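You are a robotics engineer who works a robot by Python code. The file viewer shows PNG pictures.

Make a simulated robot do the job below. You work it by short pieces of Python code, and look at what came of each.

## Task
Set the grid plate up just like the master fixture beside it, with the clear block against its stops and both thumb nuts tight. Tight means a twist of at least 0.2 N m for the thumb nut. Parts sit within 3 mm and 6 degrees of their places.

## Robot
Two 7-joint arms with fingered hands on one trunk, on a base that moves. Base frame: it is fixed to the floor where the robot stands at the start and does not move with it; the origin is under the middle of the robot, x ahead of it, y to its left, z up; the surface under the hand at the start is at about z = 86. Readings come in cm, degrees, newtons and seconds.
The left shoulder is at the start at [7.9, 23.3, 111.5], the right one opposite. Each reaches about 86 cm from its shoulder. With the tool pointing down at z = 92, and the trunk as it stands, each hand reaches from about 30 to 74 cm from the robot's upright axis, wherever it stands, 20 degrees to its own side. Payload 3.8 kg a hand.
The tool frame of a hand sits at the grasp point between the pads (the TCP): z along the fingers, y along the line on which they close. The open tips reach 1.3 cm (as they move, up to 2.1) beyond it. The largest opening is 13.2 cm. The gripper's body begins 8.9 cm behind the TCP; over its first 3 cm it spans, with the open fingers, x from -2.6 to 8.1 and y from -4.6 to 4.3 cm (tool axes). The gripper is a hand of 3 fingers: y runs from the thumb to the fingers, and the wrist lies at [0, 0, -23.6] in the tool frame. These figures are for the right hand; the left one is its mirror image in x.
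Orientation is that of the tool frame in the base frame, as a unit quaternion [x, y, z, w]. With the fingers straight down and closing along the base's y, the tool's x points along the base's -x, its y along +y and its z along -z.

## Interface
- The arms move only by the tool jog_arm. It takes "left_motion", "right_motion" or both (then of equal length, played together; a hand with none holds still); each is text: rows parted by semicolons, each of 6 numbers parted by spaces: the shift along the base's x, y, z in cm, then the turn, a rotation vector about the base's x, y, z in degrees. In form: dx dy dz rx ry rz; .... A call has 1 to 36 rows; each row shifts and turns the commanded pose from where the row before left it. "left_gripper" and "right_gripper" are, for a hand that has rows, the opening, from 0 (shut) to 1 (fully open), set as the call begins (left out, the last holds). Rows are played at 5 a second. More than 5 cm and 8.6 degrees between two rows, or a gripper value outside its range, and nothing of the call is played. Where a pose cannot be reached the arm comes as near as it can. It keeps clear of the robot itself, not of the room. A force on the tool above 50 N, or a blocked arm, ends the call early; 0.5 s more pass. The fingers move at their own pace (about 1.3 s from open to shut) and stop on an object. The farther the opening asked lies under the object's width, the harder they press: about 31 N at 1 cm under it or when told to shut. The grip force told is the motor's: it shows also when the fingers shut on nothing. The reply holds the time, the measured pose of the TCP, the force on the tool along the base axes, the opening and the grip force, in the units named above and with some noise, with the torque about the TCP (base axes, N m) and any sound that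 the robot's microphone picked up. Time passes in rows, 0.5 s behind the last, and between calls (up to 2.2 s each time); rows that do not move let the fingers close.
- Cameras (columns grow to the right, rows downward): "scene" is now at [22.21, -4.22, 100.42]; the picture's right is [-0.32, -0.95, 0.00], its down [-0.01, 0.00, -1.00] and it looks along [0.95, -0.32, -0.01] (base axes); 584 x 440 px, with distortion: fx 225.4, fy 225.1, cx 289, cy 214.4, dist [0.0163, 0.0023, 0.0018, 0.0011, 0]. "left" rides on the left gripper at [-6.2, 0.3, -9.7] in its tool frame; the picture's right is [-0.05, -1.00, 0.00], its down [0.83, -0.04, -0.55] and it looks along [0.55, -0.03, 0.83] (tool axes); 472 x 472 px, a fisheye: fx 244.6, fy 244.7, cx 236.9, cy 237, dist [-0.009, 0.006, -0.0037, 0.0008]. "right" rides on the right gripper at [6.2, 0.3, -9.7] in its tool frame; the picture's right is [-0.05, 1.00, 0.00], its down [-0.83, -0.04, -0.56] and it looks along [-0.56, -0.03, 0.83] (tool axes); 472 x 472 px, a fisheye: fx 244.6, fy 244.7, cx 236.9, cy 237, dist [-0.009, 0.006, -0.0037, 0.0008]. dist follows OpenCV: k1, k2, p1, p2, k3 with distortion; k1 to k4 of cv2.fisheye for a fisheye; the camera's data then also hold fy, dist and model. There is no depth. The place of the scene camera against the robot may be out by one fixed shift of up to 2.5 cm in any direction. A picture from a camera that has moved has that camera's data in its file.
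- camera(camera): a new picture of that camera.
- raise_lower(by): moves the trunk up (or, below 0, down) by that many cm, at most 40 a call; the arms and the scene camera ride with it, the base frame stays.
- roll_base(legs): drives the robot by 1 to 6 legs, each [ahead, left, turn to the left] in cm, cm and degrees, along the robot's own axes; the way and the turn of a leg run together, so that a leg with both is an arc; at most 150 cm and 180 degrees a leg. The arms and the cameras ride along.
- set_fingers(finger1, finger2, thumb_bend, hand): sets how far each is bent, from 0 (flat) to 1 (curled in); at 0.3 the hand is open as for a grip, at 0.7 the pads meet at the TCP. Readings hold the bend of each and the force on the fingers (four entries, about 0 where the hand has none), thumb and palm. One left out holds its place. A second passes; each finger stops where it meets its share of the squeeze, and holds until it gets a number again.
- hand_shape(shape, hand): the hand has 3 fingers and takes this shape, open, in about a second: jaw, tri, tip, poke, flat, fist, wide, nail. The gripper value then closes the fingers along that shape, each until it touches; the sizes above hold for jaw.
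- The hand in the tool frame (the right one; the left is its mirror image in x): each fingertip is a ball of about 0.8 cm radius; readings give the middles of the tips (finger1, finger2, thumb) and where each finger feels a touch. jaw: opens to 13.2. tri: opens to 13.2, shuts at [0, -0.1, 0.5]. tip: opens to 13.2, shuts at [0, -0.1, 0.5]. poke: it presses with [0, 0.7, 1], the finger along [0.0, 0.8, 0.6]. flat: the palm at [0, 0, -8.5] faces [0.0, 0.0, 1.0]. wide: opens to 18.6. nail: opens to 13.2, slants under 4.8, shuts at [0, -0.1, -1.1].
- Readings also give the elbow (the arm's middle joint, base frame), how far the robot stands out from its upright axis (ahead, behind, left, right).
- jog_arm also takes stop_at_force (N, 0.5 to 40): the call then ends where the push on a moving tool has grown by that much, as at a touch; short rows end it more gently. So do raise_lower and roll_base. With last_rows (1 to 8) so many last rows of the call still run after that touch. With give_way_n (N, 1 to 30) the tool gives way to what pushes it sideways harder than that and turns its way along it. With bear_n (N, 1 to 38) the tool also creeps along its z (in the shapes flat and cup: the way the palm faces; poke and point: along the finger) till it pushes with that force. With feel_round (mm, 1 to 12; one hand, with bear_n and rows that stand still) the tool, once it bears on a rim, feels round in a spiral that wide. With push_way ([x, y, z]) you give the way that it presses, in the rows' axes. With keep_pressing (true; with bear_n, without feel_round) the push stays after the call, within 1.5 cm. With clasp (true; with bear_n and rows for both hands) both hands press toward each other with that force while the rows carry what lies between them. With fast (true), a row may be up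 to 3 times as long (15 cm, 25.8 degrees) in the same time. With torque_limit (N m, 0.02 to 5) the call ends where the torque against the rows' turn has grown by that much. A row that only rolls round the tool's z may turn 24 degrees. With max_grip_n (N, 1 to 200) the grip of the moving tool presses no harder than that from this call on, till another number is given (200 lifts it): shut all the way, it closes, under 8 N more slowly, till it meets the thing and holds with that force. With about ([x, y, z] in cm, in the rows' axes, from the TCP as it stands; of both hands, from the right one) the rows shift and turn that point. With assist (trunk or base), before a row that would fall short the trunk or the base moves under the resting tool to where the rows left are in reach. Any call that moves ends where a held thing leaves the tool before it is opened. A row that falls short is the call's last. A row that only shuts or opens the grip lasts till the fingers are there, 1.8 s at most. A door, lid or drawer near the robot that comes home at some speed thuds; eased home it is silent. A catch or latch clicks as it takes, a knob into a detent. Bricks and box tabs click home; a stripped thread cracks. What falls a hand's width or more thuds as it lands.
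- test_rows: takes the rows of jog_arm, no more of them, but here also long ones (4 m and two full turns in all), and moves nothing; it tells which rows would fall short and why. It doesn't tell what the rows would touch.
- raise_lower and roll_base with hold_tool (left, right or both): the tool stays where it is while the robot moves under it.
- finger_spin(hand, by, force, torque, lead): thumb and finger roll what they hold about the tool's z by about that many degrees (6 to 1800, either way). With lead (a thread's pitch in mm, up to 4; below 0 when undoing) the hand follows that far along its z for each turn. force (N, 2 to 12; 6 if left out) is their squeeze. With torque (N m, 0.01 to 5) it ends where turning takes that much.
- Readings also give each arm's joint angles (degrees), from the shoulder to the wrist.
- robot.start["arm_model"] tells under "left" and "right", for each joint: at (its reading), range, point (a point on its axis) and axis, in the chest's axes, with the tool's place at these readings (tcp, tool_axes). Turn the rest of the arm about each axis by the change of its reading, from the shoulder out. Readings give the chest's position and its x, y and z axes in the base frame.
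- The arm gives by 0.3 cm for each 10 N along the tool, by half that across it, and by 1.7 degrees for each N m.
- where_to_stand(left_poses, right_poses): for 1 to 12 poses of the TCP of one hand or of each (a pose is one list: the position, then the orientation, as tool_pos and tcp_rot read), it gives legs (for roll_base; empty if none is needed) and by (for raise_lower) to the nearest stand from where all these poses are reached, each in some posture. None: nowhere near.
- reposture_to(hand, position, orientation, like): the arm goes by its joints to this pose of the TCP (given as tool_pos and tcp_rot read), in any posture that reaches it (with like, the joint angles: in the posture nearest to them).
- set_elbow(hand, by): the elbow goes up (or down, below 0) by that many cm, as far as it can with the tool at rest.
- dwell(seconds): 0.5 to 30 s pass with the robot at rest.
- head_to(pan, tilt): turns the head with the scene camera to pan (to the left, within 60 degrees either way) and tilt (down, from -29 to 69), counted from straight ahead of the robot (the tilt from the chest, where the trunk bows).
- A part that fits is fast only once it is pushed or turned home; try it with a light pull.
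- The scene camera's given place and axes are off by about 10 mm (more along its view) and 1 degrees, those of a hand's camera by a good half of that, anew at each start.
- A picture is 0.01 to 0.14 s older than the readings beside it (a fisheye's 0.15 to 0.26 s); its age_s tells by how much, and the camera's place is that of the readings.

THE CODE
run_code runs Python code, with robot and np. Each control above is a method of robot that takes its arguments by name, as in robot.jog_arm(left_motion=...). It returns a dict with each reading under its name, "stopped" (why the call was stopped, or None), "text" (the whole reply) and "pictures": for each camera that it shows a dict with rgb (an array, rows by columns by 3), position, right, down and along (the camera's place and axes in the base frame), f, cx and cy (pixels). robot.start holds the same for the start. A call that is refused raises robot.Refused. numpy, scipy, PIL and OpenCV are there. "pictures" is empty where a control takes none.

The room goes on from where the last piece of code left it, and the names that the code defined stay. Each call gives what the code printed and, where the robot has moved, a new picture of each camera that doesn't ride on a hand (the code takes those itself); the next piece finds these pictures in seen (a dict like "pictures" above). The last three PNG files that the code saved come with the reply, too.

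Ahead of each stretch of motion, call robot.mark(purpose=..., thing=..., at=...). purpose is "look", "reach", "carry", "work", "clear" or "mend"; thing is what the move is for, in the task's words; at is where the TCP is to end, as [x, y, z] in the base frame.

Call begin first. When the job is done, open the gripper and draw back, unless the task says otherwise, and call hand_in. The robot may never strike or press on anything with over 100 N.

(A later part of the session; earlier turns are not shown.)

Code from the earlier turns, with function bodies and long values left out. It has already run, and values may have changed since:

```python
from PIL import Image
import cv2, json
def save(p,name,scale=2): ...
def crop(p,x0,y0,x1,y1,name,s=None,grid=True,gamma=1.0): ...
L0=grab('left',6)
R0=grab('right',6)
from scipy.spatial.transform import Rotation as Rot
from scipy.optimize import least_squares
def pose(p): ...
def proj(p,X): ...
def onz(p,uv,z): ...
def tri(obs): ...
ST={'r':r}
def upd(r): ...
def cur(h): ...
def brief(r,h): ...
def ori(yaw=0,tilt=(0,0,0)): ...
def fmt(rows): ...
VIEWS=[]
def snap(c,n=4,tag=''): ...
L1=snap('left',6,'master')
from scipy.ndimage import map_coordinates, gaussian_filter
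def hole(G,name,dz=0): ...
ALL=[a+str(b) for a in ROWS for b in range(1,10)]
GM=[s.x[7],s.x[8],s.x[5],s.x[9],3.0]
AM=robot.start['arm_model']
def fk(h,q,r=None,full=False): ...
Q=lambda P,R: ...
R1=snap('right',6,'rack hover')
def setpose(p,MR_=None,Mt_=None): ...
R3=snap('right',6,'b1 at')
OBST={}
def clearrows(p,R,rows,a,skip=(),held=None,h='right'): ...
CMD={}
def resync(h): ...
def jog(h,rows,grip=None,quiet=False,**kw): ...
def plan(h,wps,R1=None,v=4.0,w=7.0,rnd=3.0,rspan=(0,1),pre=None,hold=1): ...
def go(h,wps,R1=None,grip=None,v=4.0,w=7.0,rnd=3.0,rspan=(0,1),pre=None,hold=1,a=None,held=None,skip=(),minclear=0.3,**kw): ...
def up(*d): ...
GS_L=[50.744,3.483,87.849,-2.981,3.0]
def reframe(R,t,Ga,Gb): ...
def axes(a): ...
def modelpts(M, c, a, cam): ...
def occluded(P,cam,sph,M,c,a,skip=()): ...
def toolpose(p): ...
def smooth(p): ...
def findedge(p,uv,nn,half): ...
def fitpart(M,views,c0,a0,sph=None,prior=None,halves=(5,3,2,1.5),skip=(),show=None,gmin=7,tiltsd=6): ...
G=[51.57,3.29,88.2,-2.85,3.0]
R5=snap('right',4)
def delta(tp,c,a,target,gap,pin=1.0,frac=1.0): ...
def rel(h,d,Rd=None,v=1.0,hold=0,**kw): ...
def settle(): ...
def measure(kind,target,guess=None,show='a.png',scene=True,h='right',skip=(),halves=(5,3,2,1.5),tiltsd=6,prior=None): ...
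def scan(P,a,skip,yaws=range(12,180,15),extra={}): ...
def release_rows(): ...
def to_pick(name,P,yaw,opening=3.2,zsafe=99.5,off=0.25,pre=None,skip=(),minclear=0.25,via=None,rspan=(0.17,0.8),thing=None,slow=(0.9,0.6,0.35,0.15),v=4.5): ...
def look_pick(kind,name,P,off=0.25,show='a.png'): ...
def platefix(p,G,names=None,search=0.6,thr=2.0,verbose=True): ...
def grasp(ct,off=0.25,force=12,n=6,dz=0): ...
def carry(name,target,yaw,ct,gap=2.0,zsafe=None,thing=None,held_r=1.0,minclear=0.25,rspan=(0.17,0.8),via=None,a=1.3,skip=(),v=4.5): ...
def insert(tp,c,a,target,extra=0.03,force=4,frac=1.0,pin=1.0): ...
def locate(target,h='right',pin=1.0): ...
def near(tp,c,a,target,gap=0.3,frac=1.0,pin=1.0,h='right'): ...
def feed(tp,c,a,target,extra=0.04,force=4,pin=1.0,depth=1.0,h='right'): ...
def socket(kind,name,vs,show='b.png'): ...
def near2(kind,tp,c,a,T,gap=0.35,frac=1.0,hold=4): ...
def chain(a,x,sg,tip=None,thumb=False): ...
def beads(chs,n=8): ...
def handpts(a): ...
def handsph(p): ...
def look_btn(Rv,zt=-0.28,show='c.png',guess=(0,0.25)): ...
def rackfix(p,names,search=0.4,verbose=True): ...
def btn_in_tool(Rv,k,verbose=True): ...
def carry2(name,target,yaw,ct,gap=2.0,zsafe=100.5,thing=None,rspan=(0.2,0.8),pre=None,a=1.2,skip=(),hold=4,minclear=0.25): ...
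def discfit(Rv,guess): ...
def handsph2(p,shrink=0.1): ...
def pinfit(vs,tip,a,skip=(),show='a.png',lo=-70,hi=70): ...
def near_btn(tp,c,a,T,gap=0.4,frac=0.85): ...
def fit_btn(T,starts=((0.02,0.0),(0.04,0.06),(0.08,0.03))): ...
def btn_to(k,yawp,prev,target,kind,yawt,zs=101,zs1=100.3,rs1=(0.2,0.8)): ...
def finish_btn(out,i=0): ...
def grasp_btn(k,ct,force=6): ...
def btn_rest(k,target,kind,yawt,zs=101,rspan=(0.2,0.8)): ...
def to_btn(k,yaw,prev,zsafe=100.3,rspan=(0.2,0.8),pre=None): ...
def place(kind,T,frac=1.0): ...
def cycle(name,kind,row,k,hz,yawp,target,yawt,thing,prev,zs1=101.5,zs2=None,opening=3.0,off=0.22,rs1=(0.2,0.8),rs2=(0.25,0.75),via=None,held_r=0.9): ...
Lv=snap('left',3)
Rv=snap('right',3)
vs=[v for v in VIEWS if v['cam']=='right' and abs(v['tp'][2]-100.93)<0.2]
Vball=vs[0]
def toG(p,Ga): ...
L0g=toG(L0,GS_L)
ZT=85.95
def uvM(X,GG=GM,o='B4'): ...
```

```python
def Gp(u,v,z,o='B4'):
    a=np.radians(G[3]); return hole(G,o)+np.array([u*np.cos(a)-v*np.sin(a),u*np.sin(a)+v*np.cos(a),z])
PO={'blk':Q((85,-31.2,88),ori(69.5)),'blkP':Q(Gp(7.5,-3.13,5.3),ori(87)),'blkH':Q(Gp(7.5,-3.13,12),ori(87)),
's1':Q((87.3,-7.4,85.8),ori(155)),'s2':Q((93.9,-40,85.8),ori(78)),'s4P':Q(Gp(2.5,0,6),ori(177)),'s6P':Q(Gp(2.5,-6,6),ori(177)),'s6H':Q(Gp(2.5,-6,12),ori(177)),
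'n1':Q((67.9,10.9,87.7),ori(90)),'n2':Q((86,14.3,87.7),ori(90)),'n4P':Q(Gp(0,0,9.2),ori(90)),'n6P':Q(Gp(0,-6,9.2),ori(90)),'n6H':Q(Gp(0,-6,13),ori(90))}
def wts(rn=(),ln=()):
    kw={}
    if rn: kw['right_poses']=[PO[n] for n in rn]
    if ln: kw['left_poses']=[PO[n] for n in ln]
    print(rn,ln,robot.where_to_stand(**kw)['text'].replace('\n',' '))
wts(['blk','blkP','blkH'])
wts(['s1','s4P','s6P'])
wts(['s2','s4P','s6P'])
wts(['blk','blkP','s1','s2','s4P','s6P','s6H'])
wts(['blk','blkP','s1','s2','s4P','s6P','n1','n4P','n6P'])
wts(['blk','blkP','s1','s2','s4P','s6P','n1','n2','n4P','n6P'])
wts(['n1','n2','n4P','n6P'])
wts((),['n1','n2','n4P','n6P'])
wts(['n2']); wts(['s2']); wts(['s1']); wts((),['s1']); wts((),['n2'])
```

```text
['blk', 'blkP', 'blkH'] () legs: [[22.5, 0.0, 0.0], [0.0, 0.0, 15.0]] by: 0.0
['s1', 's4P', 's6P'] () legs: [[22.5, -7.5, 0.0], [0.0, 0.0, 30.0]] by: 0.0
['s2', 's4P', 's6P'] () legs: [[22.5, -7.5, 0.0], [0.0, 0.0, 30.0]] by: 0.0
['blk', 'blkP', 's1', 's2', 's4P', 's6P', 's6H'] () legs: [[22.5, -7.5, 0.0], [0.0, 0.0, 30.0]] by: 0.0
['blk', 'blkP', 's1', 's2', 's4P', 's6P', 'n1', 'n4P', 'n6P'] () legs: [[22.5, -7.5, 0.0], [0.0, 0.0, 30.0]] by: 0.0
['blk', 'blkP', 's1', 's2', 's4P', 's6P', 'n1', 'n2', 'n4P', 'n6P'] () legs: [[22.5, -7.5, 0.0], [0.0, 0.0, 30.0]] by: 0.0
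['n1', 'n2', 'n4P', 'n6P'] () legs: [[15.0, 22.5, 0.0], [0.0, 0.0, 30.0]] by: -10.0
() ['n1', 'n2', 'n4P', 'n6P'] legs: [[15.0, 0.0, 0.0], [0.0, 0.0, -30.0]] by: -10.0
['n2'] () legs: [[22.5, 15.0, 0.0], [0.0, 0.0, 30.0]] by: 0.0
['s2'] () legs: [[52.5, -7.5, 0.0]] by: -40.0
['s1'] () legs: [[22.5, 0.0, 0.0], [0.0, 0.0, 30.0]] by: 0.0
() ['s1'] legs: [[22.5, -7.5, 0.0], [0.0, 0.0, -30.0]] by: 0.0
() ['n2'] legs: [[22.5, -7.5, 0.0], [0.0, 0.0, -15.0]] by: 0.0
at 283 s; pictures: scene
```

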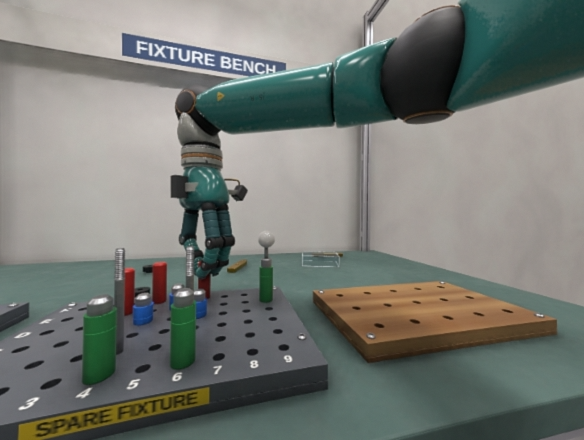

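```python
def stand(x,y,hd):
    r=ST['r']; bx,by,bh=r['robot x, y, heading']; Rz=Rot.from_euler('z',hd-bh,degrees=True).as_matrix()
    return {'chest position':Rz@(np.array(r['chest position'])-[bx,by,0])+[x,y,0],'chest axes':(Rz@np.array(r['chest axes']).T).T}
lo_,hi_=np.array(AM['right']['range']).T
def ikbest(P,R,st,q0):
    def f(q):
        p,M=fk('right',q,st); mid=(lo_+hi_)/2
        return np.r_[p-P,(M*R.inv()).as_rotvec(degrees=True)*0.5,0.003*(q[:6]-q0[:6]),0.0002*(q[6]-q0[6])]
    s=least_squares(f,np.clip(q0,lo_+1,hi_-1),bounds=(lo_,hi_)); return s.x,np.linalg.norm(s.fun[:6])
qn=np.array([120,60,-78,80,-80,92,30.])
for sx,sy,sh in((17,-15,50),(17,-18,45),(16,-14,55),(17,-20,35)):
    st=stand(sx,sy,sh); print('stand',sx,sy,sh,'shoulder',fk('right',qn,st,True)[2][1])
    for n,v in PO.items():
        q,e=ikbest(np.array(v[:3]),Rot.from_quat(v[3:]),st,qn); pts=fk('right',q,st,True)[2]
        print('  ',n,q.round(0),'err %.2f'%e,'elbow',pts[3].round(0),'r %.0f'%np.hypot(v[0]-sx,v[1]-sy))
```

```text
stand 17 -15 50 shoulder [ 39.896 -23.599 111.243]
   blk [ 106.  127. -104.   97.  -74.   73.   59.] err 0.00 elbow [ 61. -47. 120.] r 70
   blkP [115.  77. -76. 131. -76.  85. 133.] err 0.00 elbow [ 71. -22. 119.] r 42
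   blkH [122.  78. -72. 127. -67.  92. 131.] err 0.00 elbow [ 71. -22. 121.] r 42
   s1 [100.  93. -88.  84. -76.  75.  -4.] err 0.00 elbow [ 71. -31. 116.] r 71
   s2 [  97.  114. -111.   62.  -55.   69.   21.] err 0.00 elbow [ 66. -42. 119.] r 81
   s4P [117.  66. -75. 129. -76.  87.  52.] err 0.00 elbow [ 70. -15. 119.] r 39
   s6P [117.  75. -73. 140. -74.  85.  55.] err 0.00 elbow [ 71. -20. 120.] r 36
   s6H [124.  76. -68. 136. -63.  91.  52.] err 0.00 elbow [ 70. -21. 122.] r 36
   n1 [108.  70. -82. 100. -83.  82. 103.] err 0.00 elbow [ 72. -19. 115.] r 57
   n2 [107.  55. -82.  44. -81.  87.  62.] err 0.00 elbow [ 70. -11. 113.] r 75
   n4P [121.  63. -72. 128. -71.  89. 143.] err 0.00 elbow [ 69. -14. 120.] r 37
   n6P [121.  71. -70. 140. -67.  88. 146.] err 0.00 elbow [ 70. -18. 121.] r 34
   n6H [126.  72. -67. 137. -61.  91. 145.] err 0.00 elbow [ 70. -19. 123.] r 34
stand 17 -18 45 shoulder [ 39.059 -28.562 111.243]
   blk [104. 116. -98.  96. -74.  73.  65.] err 0.00 elbow [ 63. -49. 119.] r 69
   blkP [116.  65. -76. 121. -78.  87. 130.] err 0.00 elbow [ 70. -23. 118.] r 43
   blkH [122.  66. -72. 117. -69.  93. 128.] err 0.00 elbow [ 69. -23. 121.] r 43
   s1 [101.  80. -84.  76. -79.  79.  -3.] err 0.00 elbow [ 71. -32. 114.] r 71
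   s2 [  94.  107. -100.   63.  -61.   71.   29.] err 0.00 elbow [ 66. -46. 118.] r 80
   s4P [119.  55. -75. 118. -77.  88.  47.] err 0.00 elbow [ 68. -17. 118.] r 41
   s6P [118.  63. -74. 130. -76.  87.  51.] err 0.00 elbow [ 70. -22. 119.] r 37
   s6H [124.  64. -70. 127. -67.  92.  49.] err 0.00 elbow [ 69. -22. 122.] r 37
   n1 [110.  57. -81.  88. -83.  84.  99.] err 0.00 elbow [ 70. -19. 114.] r 59
   n2 [112.  32. -83.  11. -82.  88.  48.] err 0.97 elbow [ 63.  -7. 111.] r 76
   n4P [123.  52. -73. 117. -73.  90. 138.] err 0.00 elbow [ 67. -16. 120.] r 39
   n6P [122.  60. -71. 130. -70.  89. 142.] err 0.00 elbow [ 69. -20. 121.] r 35
   n6H [126.  61. -68. 127. -65.  92. 141.] err 0.00 elbow [ 68. -20. 123.] r 35
stand 16 -14 55 shoulder [ 39.558 -20.571 111.243]
   blk [ 108.  134. -108.   94.  -73.   73.   54.] err 0.00 elbow [ 60. -45. 119.] r 71
   blkP [114.  88. -77. 136. -75.  84. 132.] err 0.00 elbow [ 71. -22. 119.] r 42
   blkH [121.  89. -72. 132. -65.  92. 130.] err 0.00 elbow [ 70. -22. 122.] r 42
   s1 [100. 102. -93.  86. -74.  73.  -7.] err 0.00 elbow [ 70. -30. 118.] r 72
   s2 [ 100.  118. -122.   56.  -48.   68.   14.] err 0.00 elbow [ 65. -39. 119.] r 82
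   s4P [116.  76. -75. 134. -75.  86.  52.] err 0.00 elbow [ 70. -15. 119.] r 39
   s6P [ 80.  68. -28. 144. -75. 111.  62.] err 0.05 elbow [ 72. -16. 107.] r 36
   s6H [124.  87. -69. 141. -61.  90.  51.] err 0.00 elbow [ 70. -21. 122.] r 36
   n1 [106.  81. -83. 105. -82.  80. 103.] err 0.00 elbow [ 72. -18. 116.] r 58
   n2 [105.  67. -82.  54. -80.  85.  64.] err 0.00 elbow [ 71. -11. 113.] r 76
   n4P [120.  72. -71. 134. -69.  89. 144.] err 0.00 elbow [ 70. -13. 121.] r 37
   n6P [ 170.   77. -128.  144.  -60.   63.  133.] err 0.24 elbow [ 64. -21. 133.] r 34
   n6H [126.  82. -67. 142. -58.  91. 145.] err 0.00 elbow [ 70. -19. 123.] r 34
stand 17 -20 35 shoulder [ 36.89  -34.232 111.243]
   blk [103.  97. -88.  90. -76.  77.  70.] err 0.00 elbow [ 64. -51. 117.] r 69
   blkP [119.  48. -77. 107. -79.  88. 123.] err 0.00 elbow [ 67. -24. 118.] r 44
   blkH [125.  49. -74. 104. -72.  94. 121.] err 0.00 elbow [ 66. -24. 121.] r 44
   s1 [106.  58. -82.  58. -82.  84.  -7.] err 0.00 elbow [ 69. -31. 112.] r 71
   s2 [ 95.  90. -87.  58. -71.  78.  35.] err 0.00 elbow [ 66. -49. 115.] r 79
   s4P [122.  39. -76. 103. -78.  89.  39.] err 0.00 elbow [ 65. -19. 118.] r 42
   s6P [120.  48. -75. 117. -77.  88.  44.] err 0.00 elbow [ 67. -24. 118.] r 38
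   s6H [126.  49. -71. 114. -70.  92.  42.] err 0.00 elbow [ 66. -24. 122.] r 38
   n1 [114.  37. -82.  68. -83.  86.  91.] err 0.00 elbow [ 65. -19. 113.] r 60
   n2 [115.  20. -84.  11. -81.  83.  50.] err 5.21 elbow [ 60. -11. 111.] r 77
   n4P [125.  37. -74. 103. -75.  91. 129.] err 0.00 elbow [ 64. -18. 120.] r 40
   n6P [124.  46. -72. 117. -73.  90. 134.] err 0.00 elbow [ 66. -23. 120.] r 36
   n6H [128.  46. -70. 115. -68.  93. 133.] err 0.00 elbow [ 65. -23. 122.] r 36
at 283 s; pictures: none, as the robot has not moved
```

```python
OBST['F6']=(hole(G,'F6'),0.9,G[2]+5.65)
bx,by,bh=ST['r']['robot x, y, heading']; SX,SY,SH=16,-20,36
Rz=Rot.from_euler('z',-SH,degrees=True)
H=Rz.apply(np.array([85,-31.2,97.5])-[SX,SY,0])+[bx,by,0]; print(H)
p,R=CMD['right']
rows=plan('right',[(p[0],p[1],101.5),(56,-20,101.5),H],ori(69.5-SH),v=4.5,w=7.5,rspan=(0.15,1),pre=up(0,0,0.05,0.4,0.9),hold=0)
print([clearrows(p,R,rows,a,['F6']) for a in(1.3,3,5.6)],robot.test_rows(right_motion=fmt(rows))['text'])
th=np.radians(SH); V=np.array([[np.sin(th),-(1-np.cos(th))],[1-np.cos(th),np.sin(th)]])/th; leg=np.linalg.solve(V,[SX-bx,SY-by]); print(leg)
if min(clearrows(p,R,rows,a,['F6'])[0] for a in(1.3,3,5.6))>0.3:
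    robot.mark(purpose="reach", thing="clear block", at=[85,-31.2,97.5])
    r=jog('right',rows,grip=9.6/13.2)
    Sv=snap('scene',6); platefix(Sv,G); crop(Sv,60,215,300,400,'a.png')
```

```text
[ 49.069 -49.898  97.5  ]
[(1.5, 'E9', 9), (1.53, 'E9', 9), (1.28, 'D6', 0)] every row is in reach
right fingertips at the last pose, as now bent (base frame): [[47.6, -49.8, 97.0], [49.5, -48.3, 97.0], [49.8, -51.0, 97.1]]
[  9.439 -24.147]
t 289.6 stopped: None | pos [ 49.23 -49.84  97.42] z [ 0.002  0.007 -1.   ] y [-0.548  0.836  0.005] | F [-0.9, 0.4, 0.5] T [-0.02, 0.0, -0.02] | w 9.51 g 0.1 | J [105.7, 98.4, -77.1, 84.1, -75.5, 92.8, 67.4]
   >> right joints allow a turn about the tool's z of: [100.0, -240.0]
scene holes 24 rms 0.09
at 290 s; pictures: scene, a.png
```

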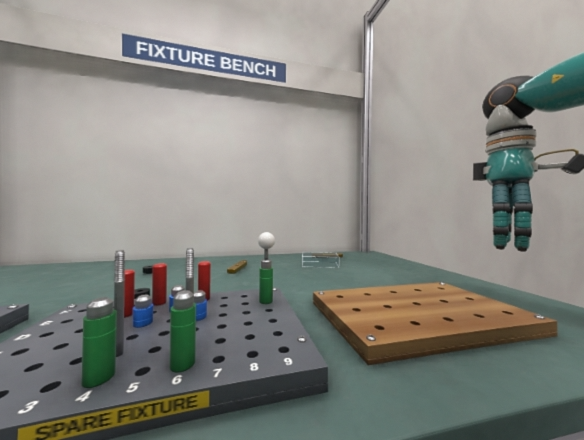

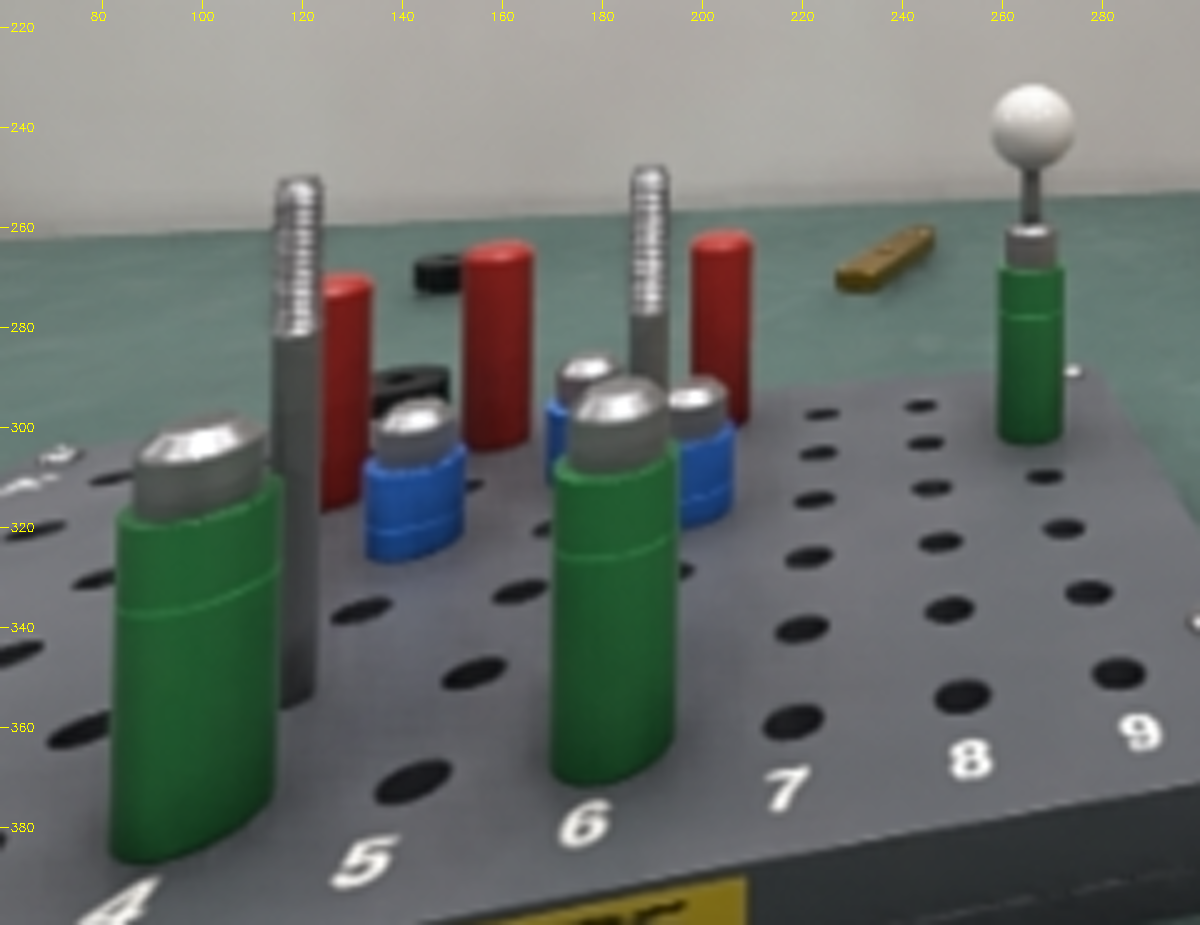

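```python
r=upd(robot.roll_base(legs=[[9.44,-24.15,36]])); brief(r,'right'); print(r['robot x, y, heading'],r['left_tool_pos'],r['chest position'],r['stands out'])
resync('right'); resync('left')
Rv=snap('right',6); save(Rv,'a.png',2.5)
```

```text
t 292.1 stopped: None | pos [ 84.83 -31.79  97.3 ] z [-0.006  0.008 -1.   ] y [-0.93   0.368  0.008] | F [0.9, 1.0, 0.1] T [-0.03, 0.0, 0.03] | w 9.51 g 0.1 | J [105.8, 98.3, -77.1, 84.0, -75.6, 92.9, 67.4]
[15.56, -19.84, 35.1] [40.0, 40.09, 103.93] [18.62, -17.55, 110.21] [62.8, 28.0, 54.2, 59.5]
at 292 s; pictures: scene, a.png
```

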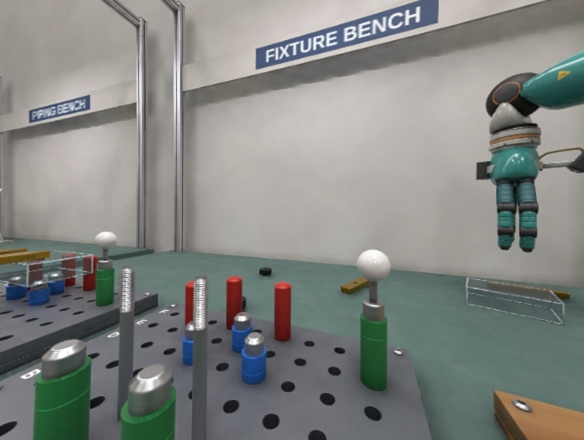

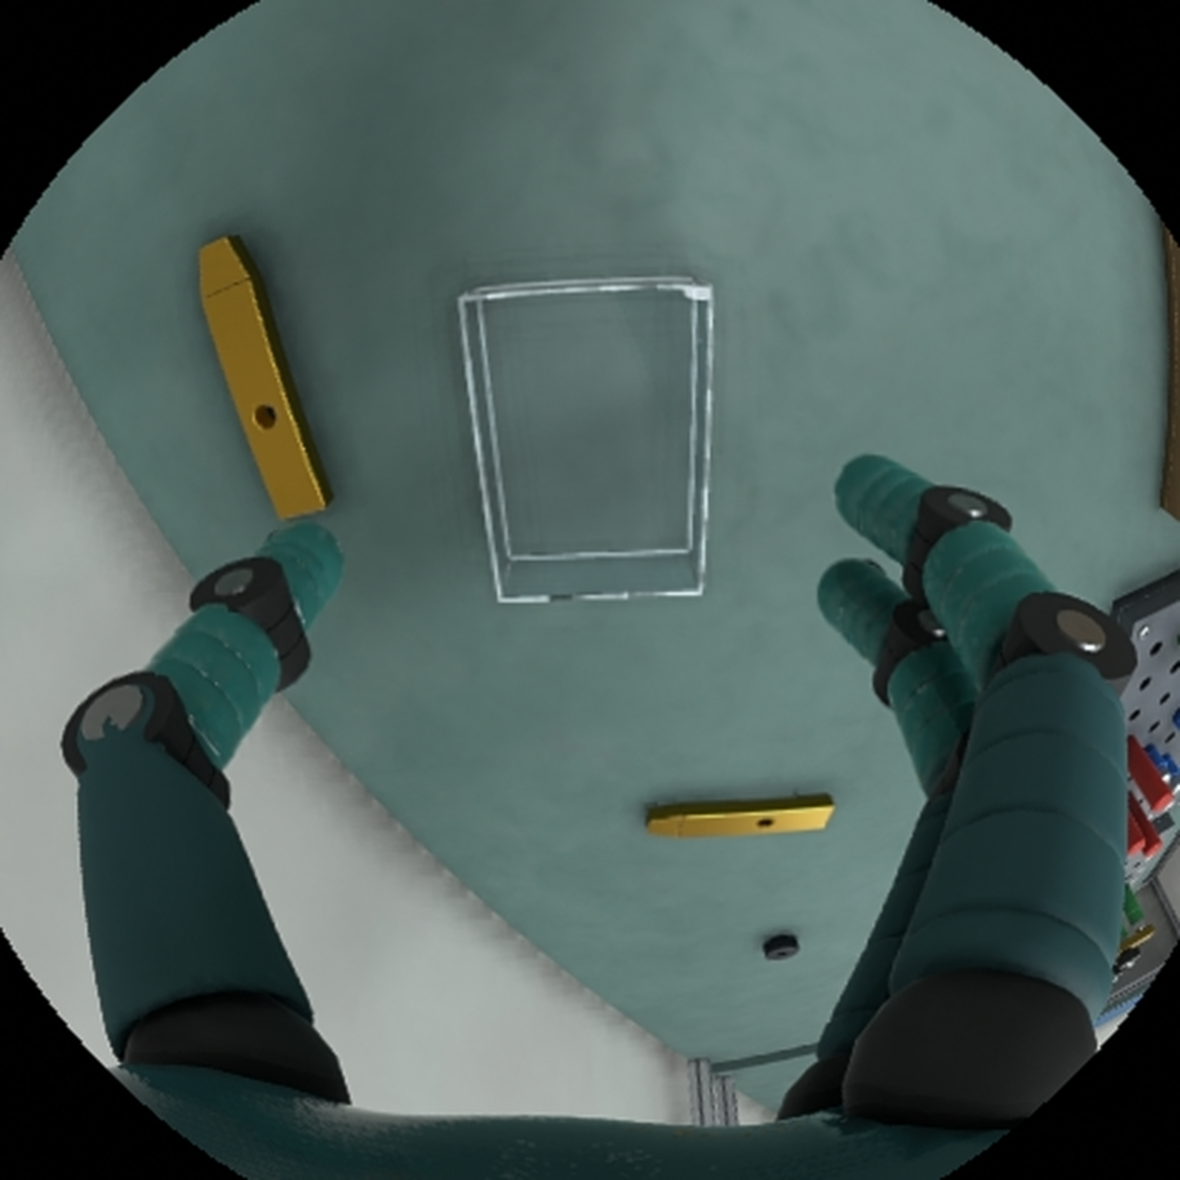

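```python
def boxedges(dim):
    hx,hy,hz=np.array(dim)/2; C=np.array([[sx*hx,sy*hy,sz*hz] for sx in(-1,1) for sy in(-1,1) for sz in(-1,1)])
    return [(C[i],C[j]) for i in range(8) for j in range(i+1,8) if (C[i]!=C[j]).sum()==1]
def fitbox(views,c0,R0_,dim,free='xyzY',freedim=False,sph=None,halves=(6,4,2.5,1.5),show=None,inset=0.03,skip=(),useocc=True):
    idx=[i for i,k in enumerate('xyzXPY') if k in free]
    def model(x):
        v=np.zeros(6); v[idx]=x[:len(idx)]; d=np.array(dim)+(x[len(idx):] if freedim else 0)
        R=Rot.from_rotvec(v[3:],degrees=True)*R0_; P=[];Tn=[]
        for (a,b),(a0,b0) in zip(boxedges(d-2*inset),boxedges(dim)):
            n=int(np.linalg.norm(b0-a0)*2)
            for t in np.linspace(0.08,0.92,n): P.append(a*(1-t)+b*t); Tn.append((b-a)/np.linalg.norm(b-a))
        return R.apply(P)+c0+v[:3],R.apply(Tn),c0+v[:3],R,d
    x=np.zeros(len(idx)+3*freedim)
    for half in halves:
        P,Tn,c,R,d=model(x); obs=[]
        for p in views:
            cam=pose(p)[1]; uv=proj(p,P); t=proj(p,P+0.01*Tn)-uv; t/=np.linalg.norm(t,axis=1)[:,None]; nn=np.c_[-t[:,1],t[:,0]]
            ok=~occluded(P,cam,sph,dict(seg=[]),c,np.array([0,0,1.]),skip if useocc else list(OBST))
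            hh=half if p['cam']!='scene' else max(1.3,half*0.6)
            s=np.arange(-hh-2,hh+2.01,0.1); Qq=uv[:,None]+nn[:,None]*s[None,:,None]; img=p['fl'].min(2)
            v=map_coordinates(img,[Qq[...,1],Qq[...,0]],order=3,mode='nearest')
            g=v[:,20:-20]-np.maximum(v[:,:-40],v[:,40:])*0.7-np.minimum(v[:,:-40],v[:,40:])*0.3; ss=s[20:-20]
            k=(np.sqrt(np.maximum(g,0))*np.exp(-0.5*(ss/(hh*0.9))**2)).argmax(1)
            for it in range(8):
                i=np.arange(len(k)); kp=np.minimum(k+1,len(ss)-1); km=np.maximum(k-1,0); k=np.where(g[i,kp]>g[i,k],kp,np.where(g[i,km]>g[i,k],km,k))
            H,W=img.shape; ok&=(g[np.arange(len(k)),k]>8)&(k>0)&(k<len(ss)-1)&(uv[:,0]>3)&(uv[:,0]<W-4)&(uv[:,1]>3)&(uv[:,1]<H-4)
            obs.append((p,ok,uv+nn*ss[k][:,None],nn))
        f=lambda x: np.r_[np.concatenate([((proj(p,model(x)[0])-e)*nn).sum(1)[ok]/0.35 for p,ok,e,nn in obs]),x/3]
        s=least_squares(f,x,loss='cauchy',f_scale=1.5 if half<3 else 4); x=s.x
    P,Tn,c,R,d=model(x)
    if show:
        ims=[]
        for p,ok,e,nn in obs:
            uv=proj(p,P); m=(uv.min(0)+uv.max(0))/2; hw=int((uv.max(0)-uv.min(0)).max()/2*1.25+4); x0,y0=int(m[0]-hw),int(m[1]-hw); sc=760/(2*hw)
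            A=np.array([[sc,0,(-x0+0.5)*sc-0.5],[0,sc,(-y0+0.5)*sc-0.5]]); im=cv2.warpAffine(p['rgb'],A,(760,760),flags=cv2.INTER_CUBIC)
            for q,o in zip(uv,ok): cv2.circle(im,tuple(int(round(z)) for z in A@[*q,1]),2,(255,0,0) if o else (255,0,255),-1)
            ims.append(im)
        Image.fromarray(np.concatenate(ims,1)).save(show)
    print('box',c,'rpy',R.as_euler('xyz',degrees=True),'dim',d,'n',[int(o[1].sum()) for o in obs],'e %.2f'%(np.median(np.abs(s.fun))*0.35))
    return c,R,d
setpose(Rv); cs=onz(Rv,[(184.5,118.7),(284.3,115.3),(280.5,237.3),(200,240.3)],ZT+3); print(cs)
ax=(cs[1]+cs[2]-cs[0]-cs[3]); yaw0=np.degrees(np.arctan2(-ax[1],-ax[0])); c0=cs.mean(0)-[0,0,1.5]; print(yaw0,c0)
BD=np.array([7.2,10.5,3.0])
cB,RB,_=fitbox([Rv],c0,Rot.from_euler('z',yaw0,degrees=True),BD,free='xyY',freedim=True,show='a.png')
cB,RB,_=fitbox([Rv],c0,Rot.from_euler('z',yaw0,degrees=True),BD,free='xyzY',show='a.png')
print('master'); fitbox([L1],hole(GM,'B4')+Rot.from_euler('z',GM[3],degrees=True).apply([7.45,-3.2,4.7]),Rot.from_euler('z',GM[3],degrees=True),BD,free='xyY',freedim=True,show='b.png',halves=(3,2,1.5),useocc=False)
Sv=snap('scene',6); platefix(Sv,G,names=[n for n in ALL if n[0] in 'BCDEF' and n not in OBST and n not in('B4','B6')],search=1.2); print(Sv['tc'],Sv['position'])
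```

```text
[[ 86.481 -36.726  88.95 ]
 [ 79.928 -34.144  88.95 ]
 [ 83.572 -24.41   88.95 ]
 [ 90.222 -26.95   88.95 ]]
-21.203016977309606 [ 85.051 -30.557  87.45 ]
box [ 85.084 -30.592  87.45 ] rpy [  0.      0.    -20.669] dim [ 7.143 10.463  2.962] n [148] e 0.09
box [ 85.098 -30.559  87.336] rpy [  0.      0.    -20.661] dim [ 7.2 10.5  3. ] n [148] e 0.11
master
box [57.631 39.276 92.549] rpy [ 0.     0.    -3.031] dim [ 7.18  10.477  2.96 ] n [143] e 0.33
scene holes 17 rms 0.07
[ 36.38   -8.072 101.4  ] [ 36.35  -9.68 100.64]
at 292 s; pictures: a.png, b.png
```

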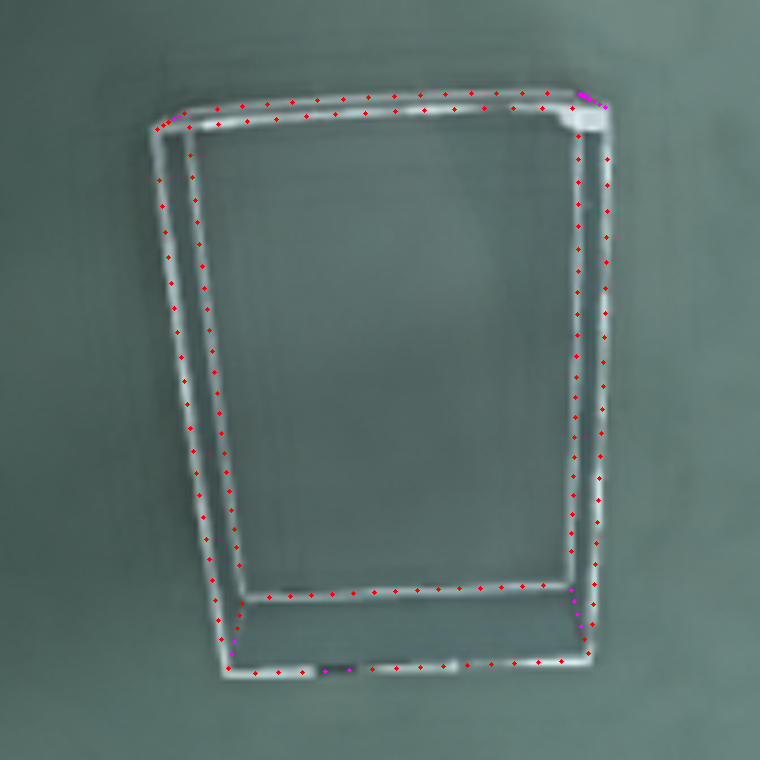

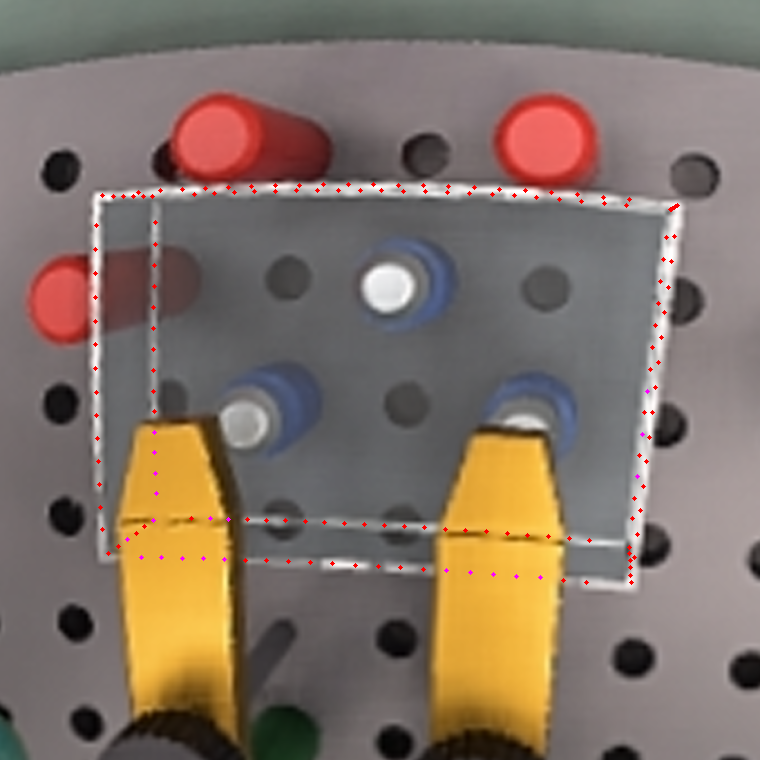

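```python
Rv=snap('right',3); Sv=snap('scene',3)
save(Rv,'r.png',2); save(Sv,'s.png',2)
```

```text
at 292 s; pictures: r.png, s.png
```

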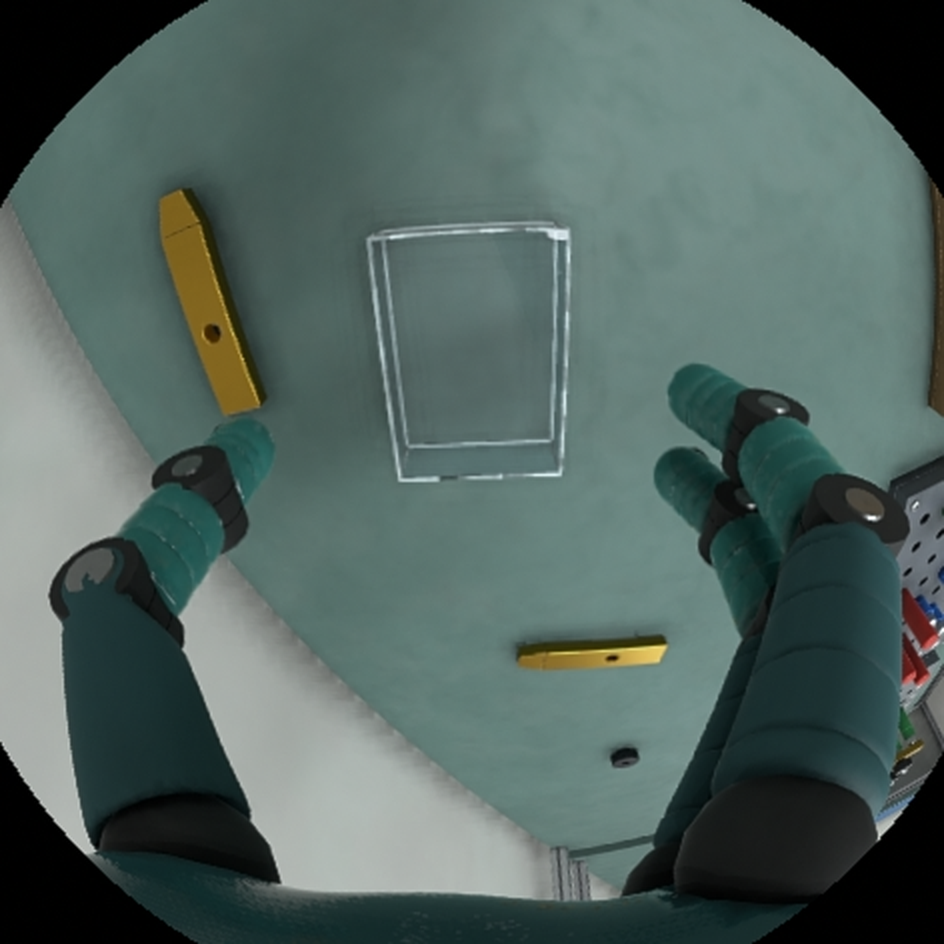

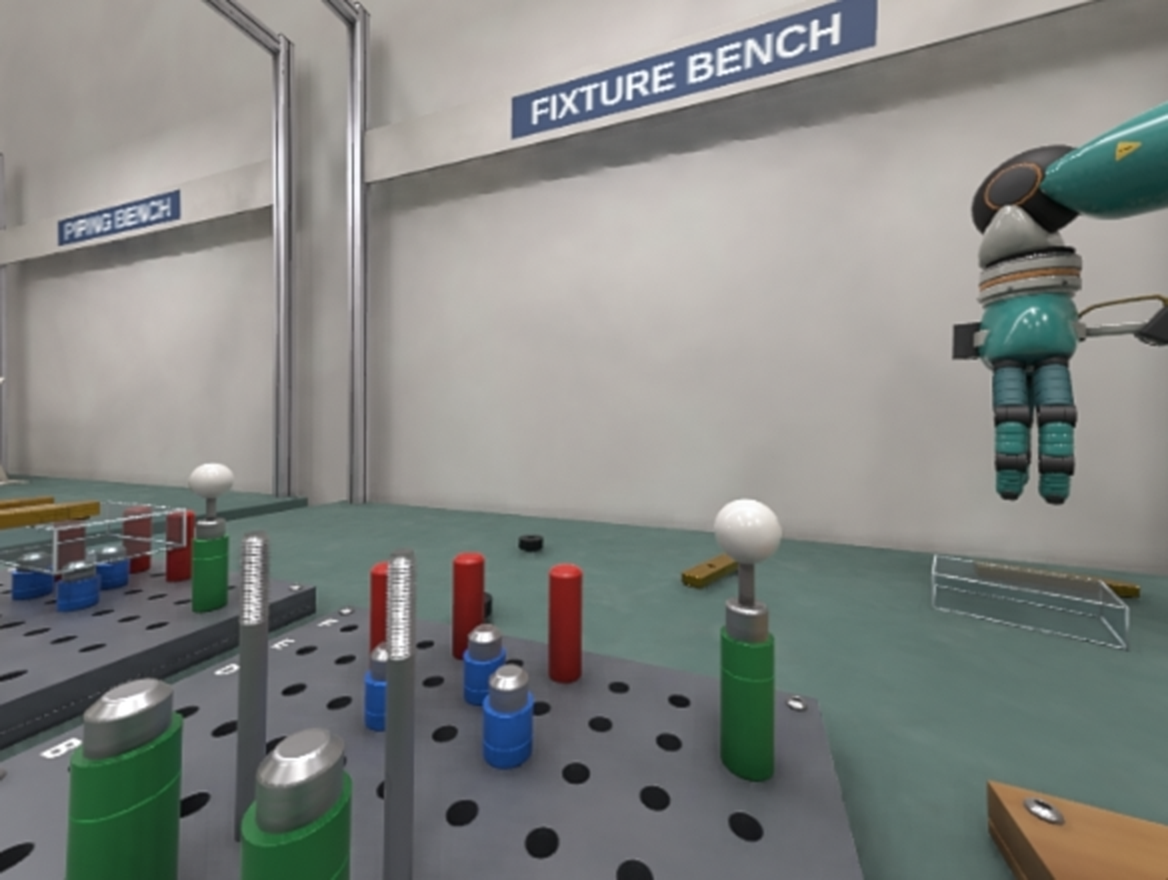

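```python
setpose(Rv); platefix(Sv,G)
c,R,d=fitbox([Rv,Sv],cB,RB,BD,free='xyzY',show='fit.png',useocc=False)
crop(Rv,170,95,300,255,'c.png',s=6)
print(BD, cur('right'))
print(robot.start['text'][:3000])
```

```text
scene holes 13 rms 0.06
box [ 85.092 -30.585  87.443] rpy [  0.      0.    -20.604] dim [ 7.2 10.5  3. ] n [146, 84] e 0.29
[ 7.2 10.5  3. ] (array([ 84.83, -31.79,  97.3 ]), Rotation.from_matrix(array([[-0.368, -0.93 , -0.006],
                            [-0.93 ,  0.368,  0.008],
                            [-0.006,  0.008, -1.   ]])))
t: 0.0
left_tool_pos: [43.83, 2.41, 98.79]
left_tcp_rot: [0.0, 1.0, -0.001, -0.001]
left_contact_force: [0.4, 0.6, 0.4]
left_torque: [-0.04, 0.02, 0.02]
left_gripper_width: 13.2
left_grip_force: 0.0
left_shape: jaw
left_bend: [0.3, 0.3, 0.3]
left_finger forces: [0.1, 0.0, 0.1, 0.0, 0.1, 0.1]
left_fingertips: [[-1.21, 7.34, 0.48], [1.2, 7.42, 0.49], [-0.03, -7.48, 0.4]]
left_joint angles: [129.3, 48.8, -81.6, 103.7, -69.7, 87.1, -7.7]
left_elbow: [37.36, 31.32, 122.99]
right_tool_pos: [40.86, -46.0, 111.67]
right_tcp_rot: [0.001, 1.0, 0.0, -0.001]
right_contact_force: [0.4, -0.7, 0.2]
right_torque: [0.0, -0.01, -0.02]
right_gripper_width: 13.2
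right_grip_force: 0.0
right_shape: jaw
right_bend: [0.3, 0.3, 0.3]
right_finger forces: [0.1, 0.2, 0.0, 0.0, 0.0, 0.1]
right_fingertips: [[1.28, 7.33, 0.61], [-1.23, 7.32, 0.42], [-0.02, -7.46, 0.49]]
right_joint angles: [18.5, 121.8, 23.2, 87.6, -59.3, 105.1, 105.2]
right_elbow: [12.66, -51.04, 125.81]
trunk travel left (down, up): [-40.0, 8.2]
robot x, y, heading: [-0.17, -0.28, 0.0]
stands out: [52.6, 28.0, 37.2, 58.2]
chest position: [3.35, -0.05, 110.09]
chest axes: [[0.9148, 0.0, -0.4039], [0.0, 1.0, 0.0], [0.4039, 0.0, 0.9148]]
head pan, tilt: [-18.9, 0.7]
at 292 s; pictures: fit.png, c.png
```

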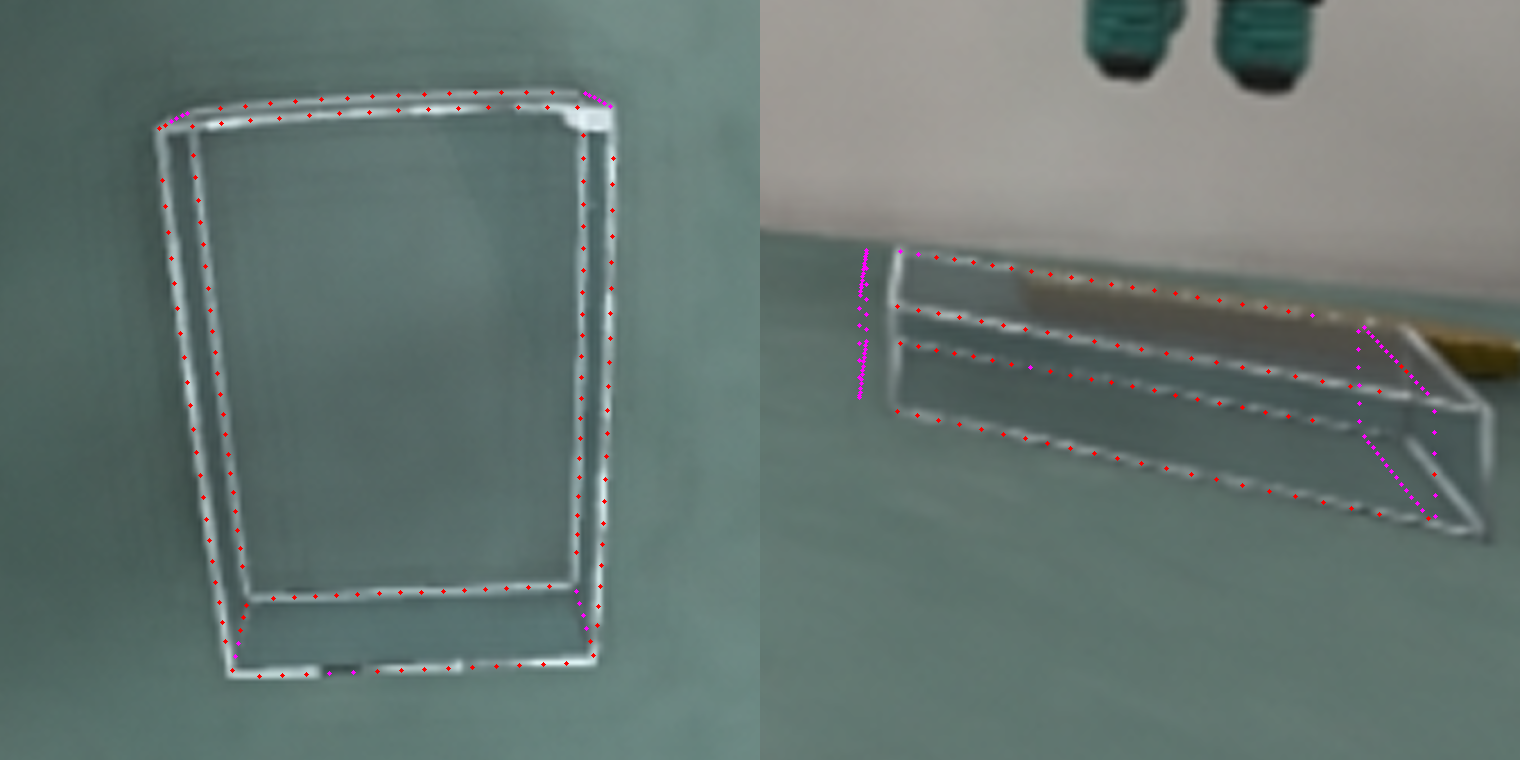

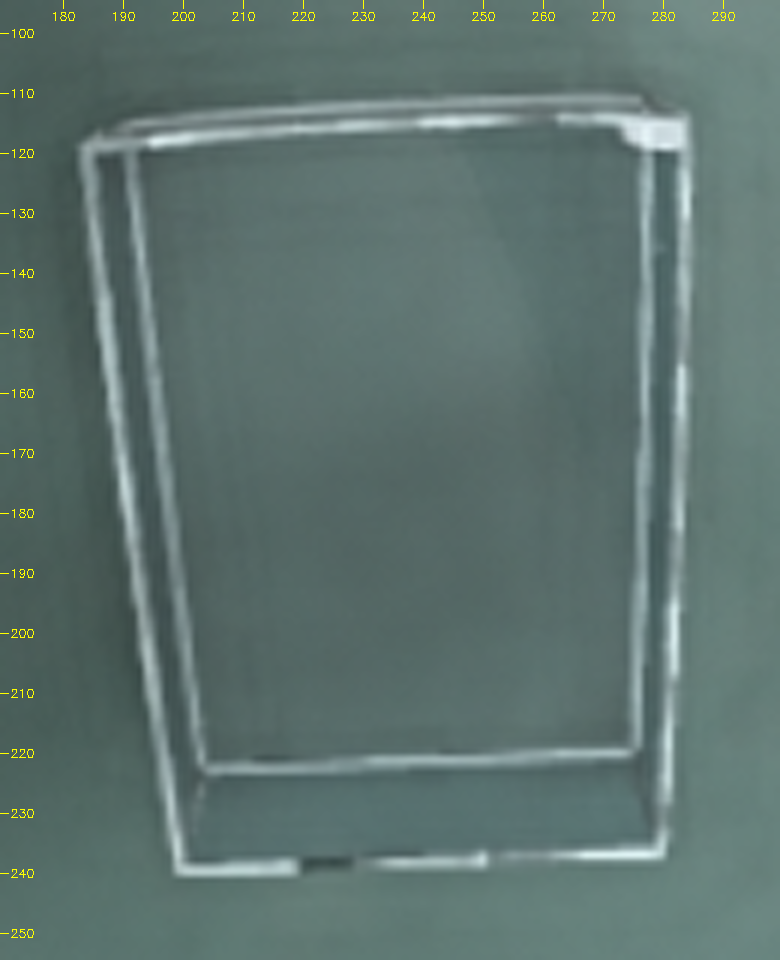

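```python
Lv=snap('left',3)
save(Lv,'l.png',2.5)
uv=proj(VIEWS[129],np.array([cB])); print(uv)
uv=proj(VIEWS[131],np.array([cB])); print(uv)
save(VIEWS[131],'r131.png',2.5)
crop(Sv,450,260,584,340,'c.png',s=10)
```

```text
[[ 192.517 -184.553]]
[[ 192.49  -184.571]]
at 292 s; pictures: l.png, r131.png, c.png
```

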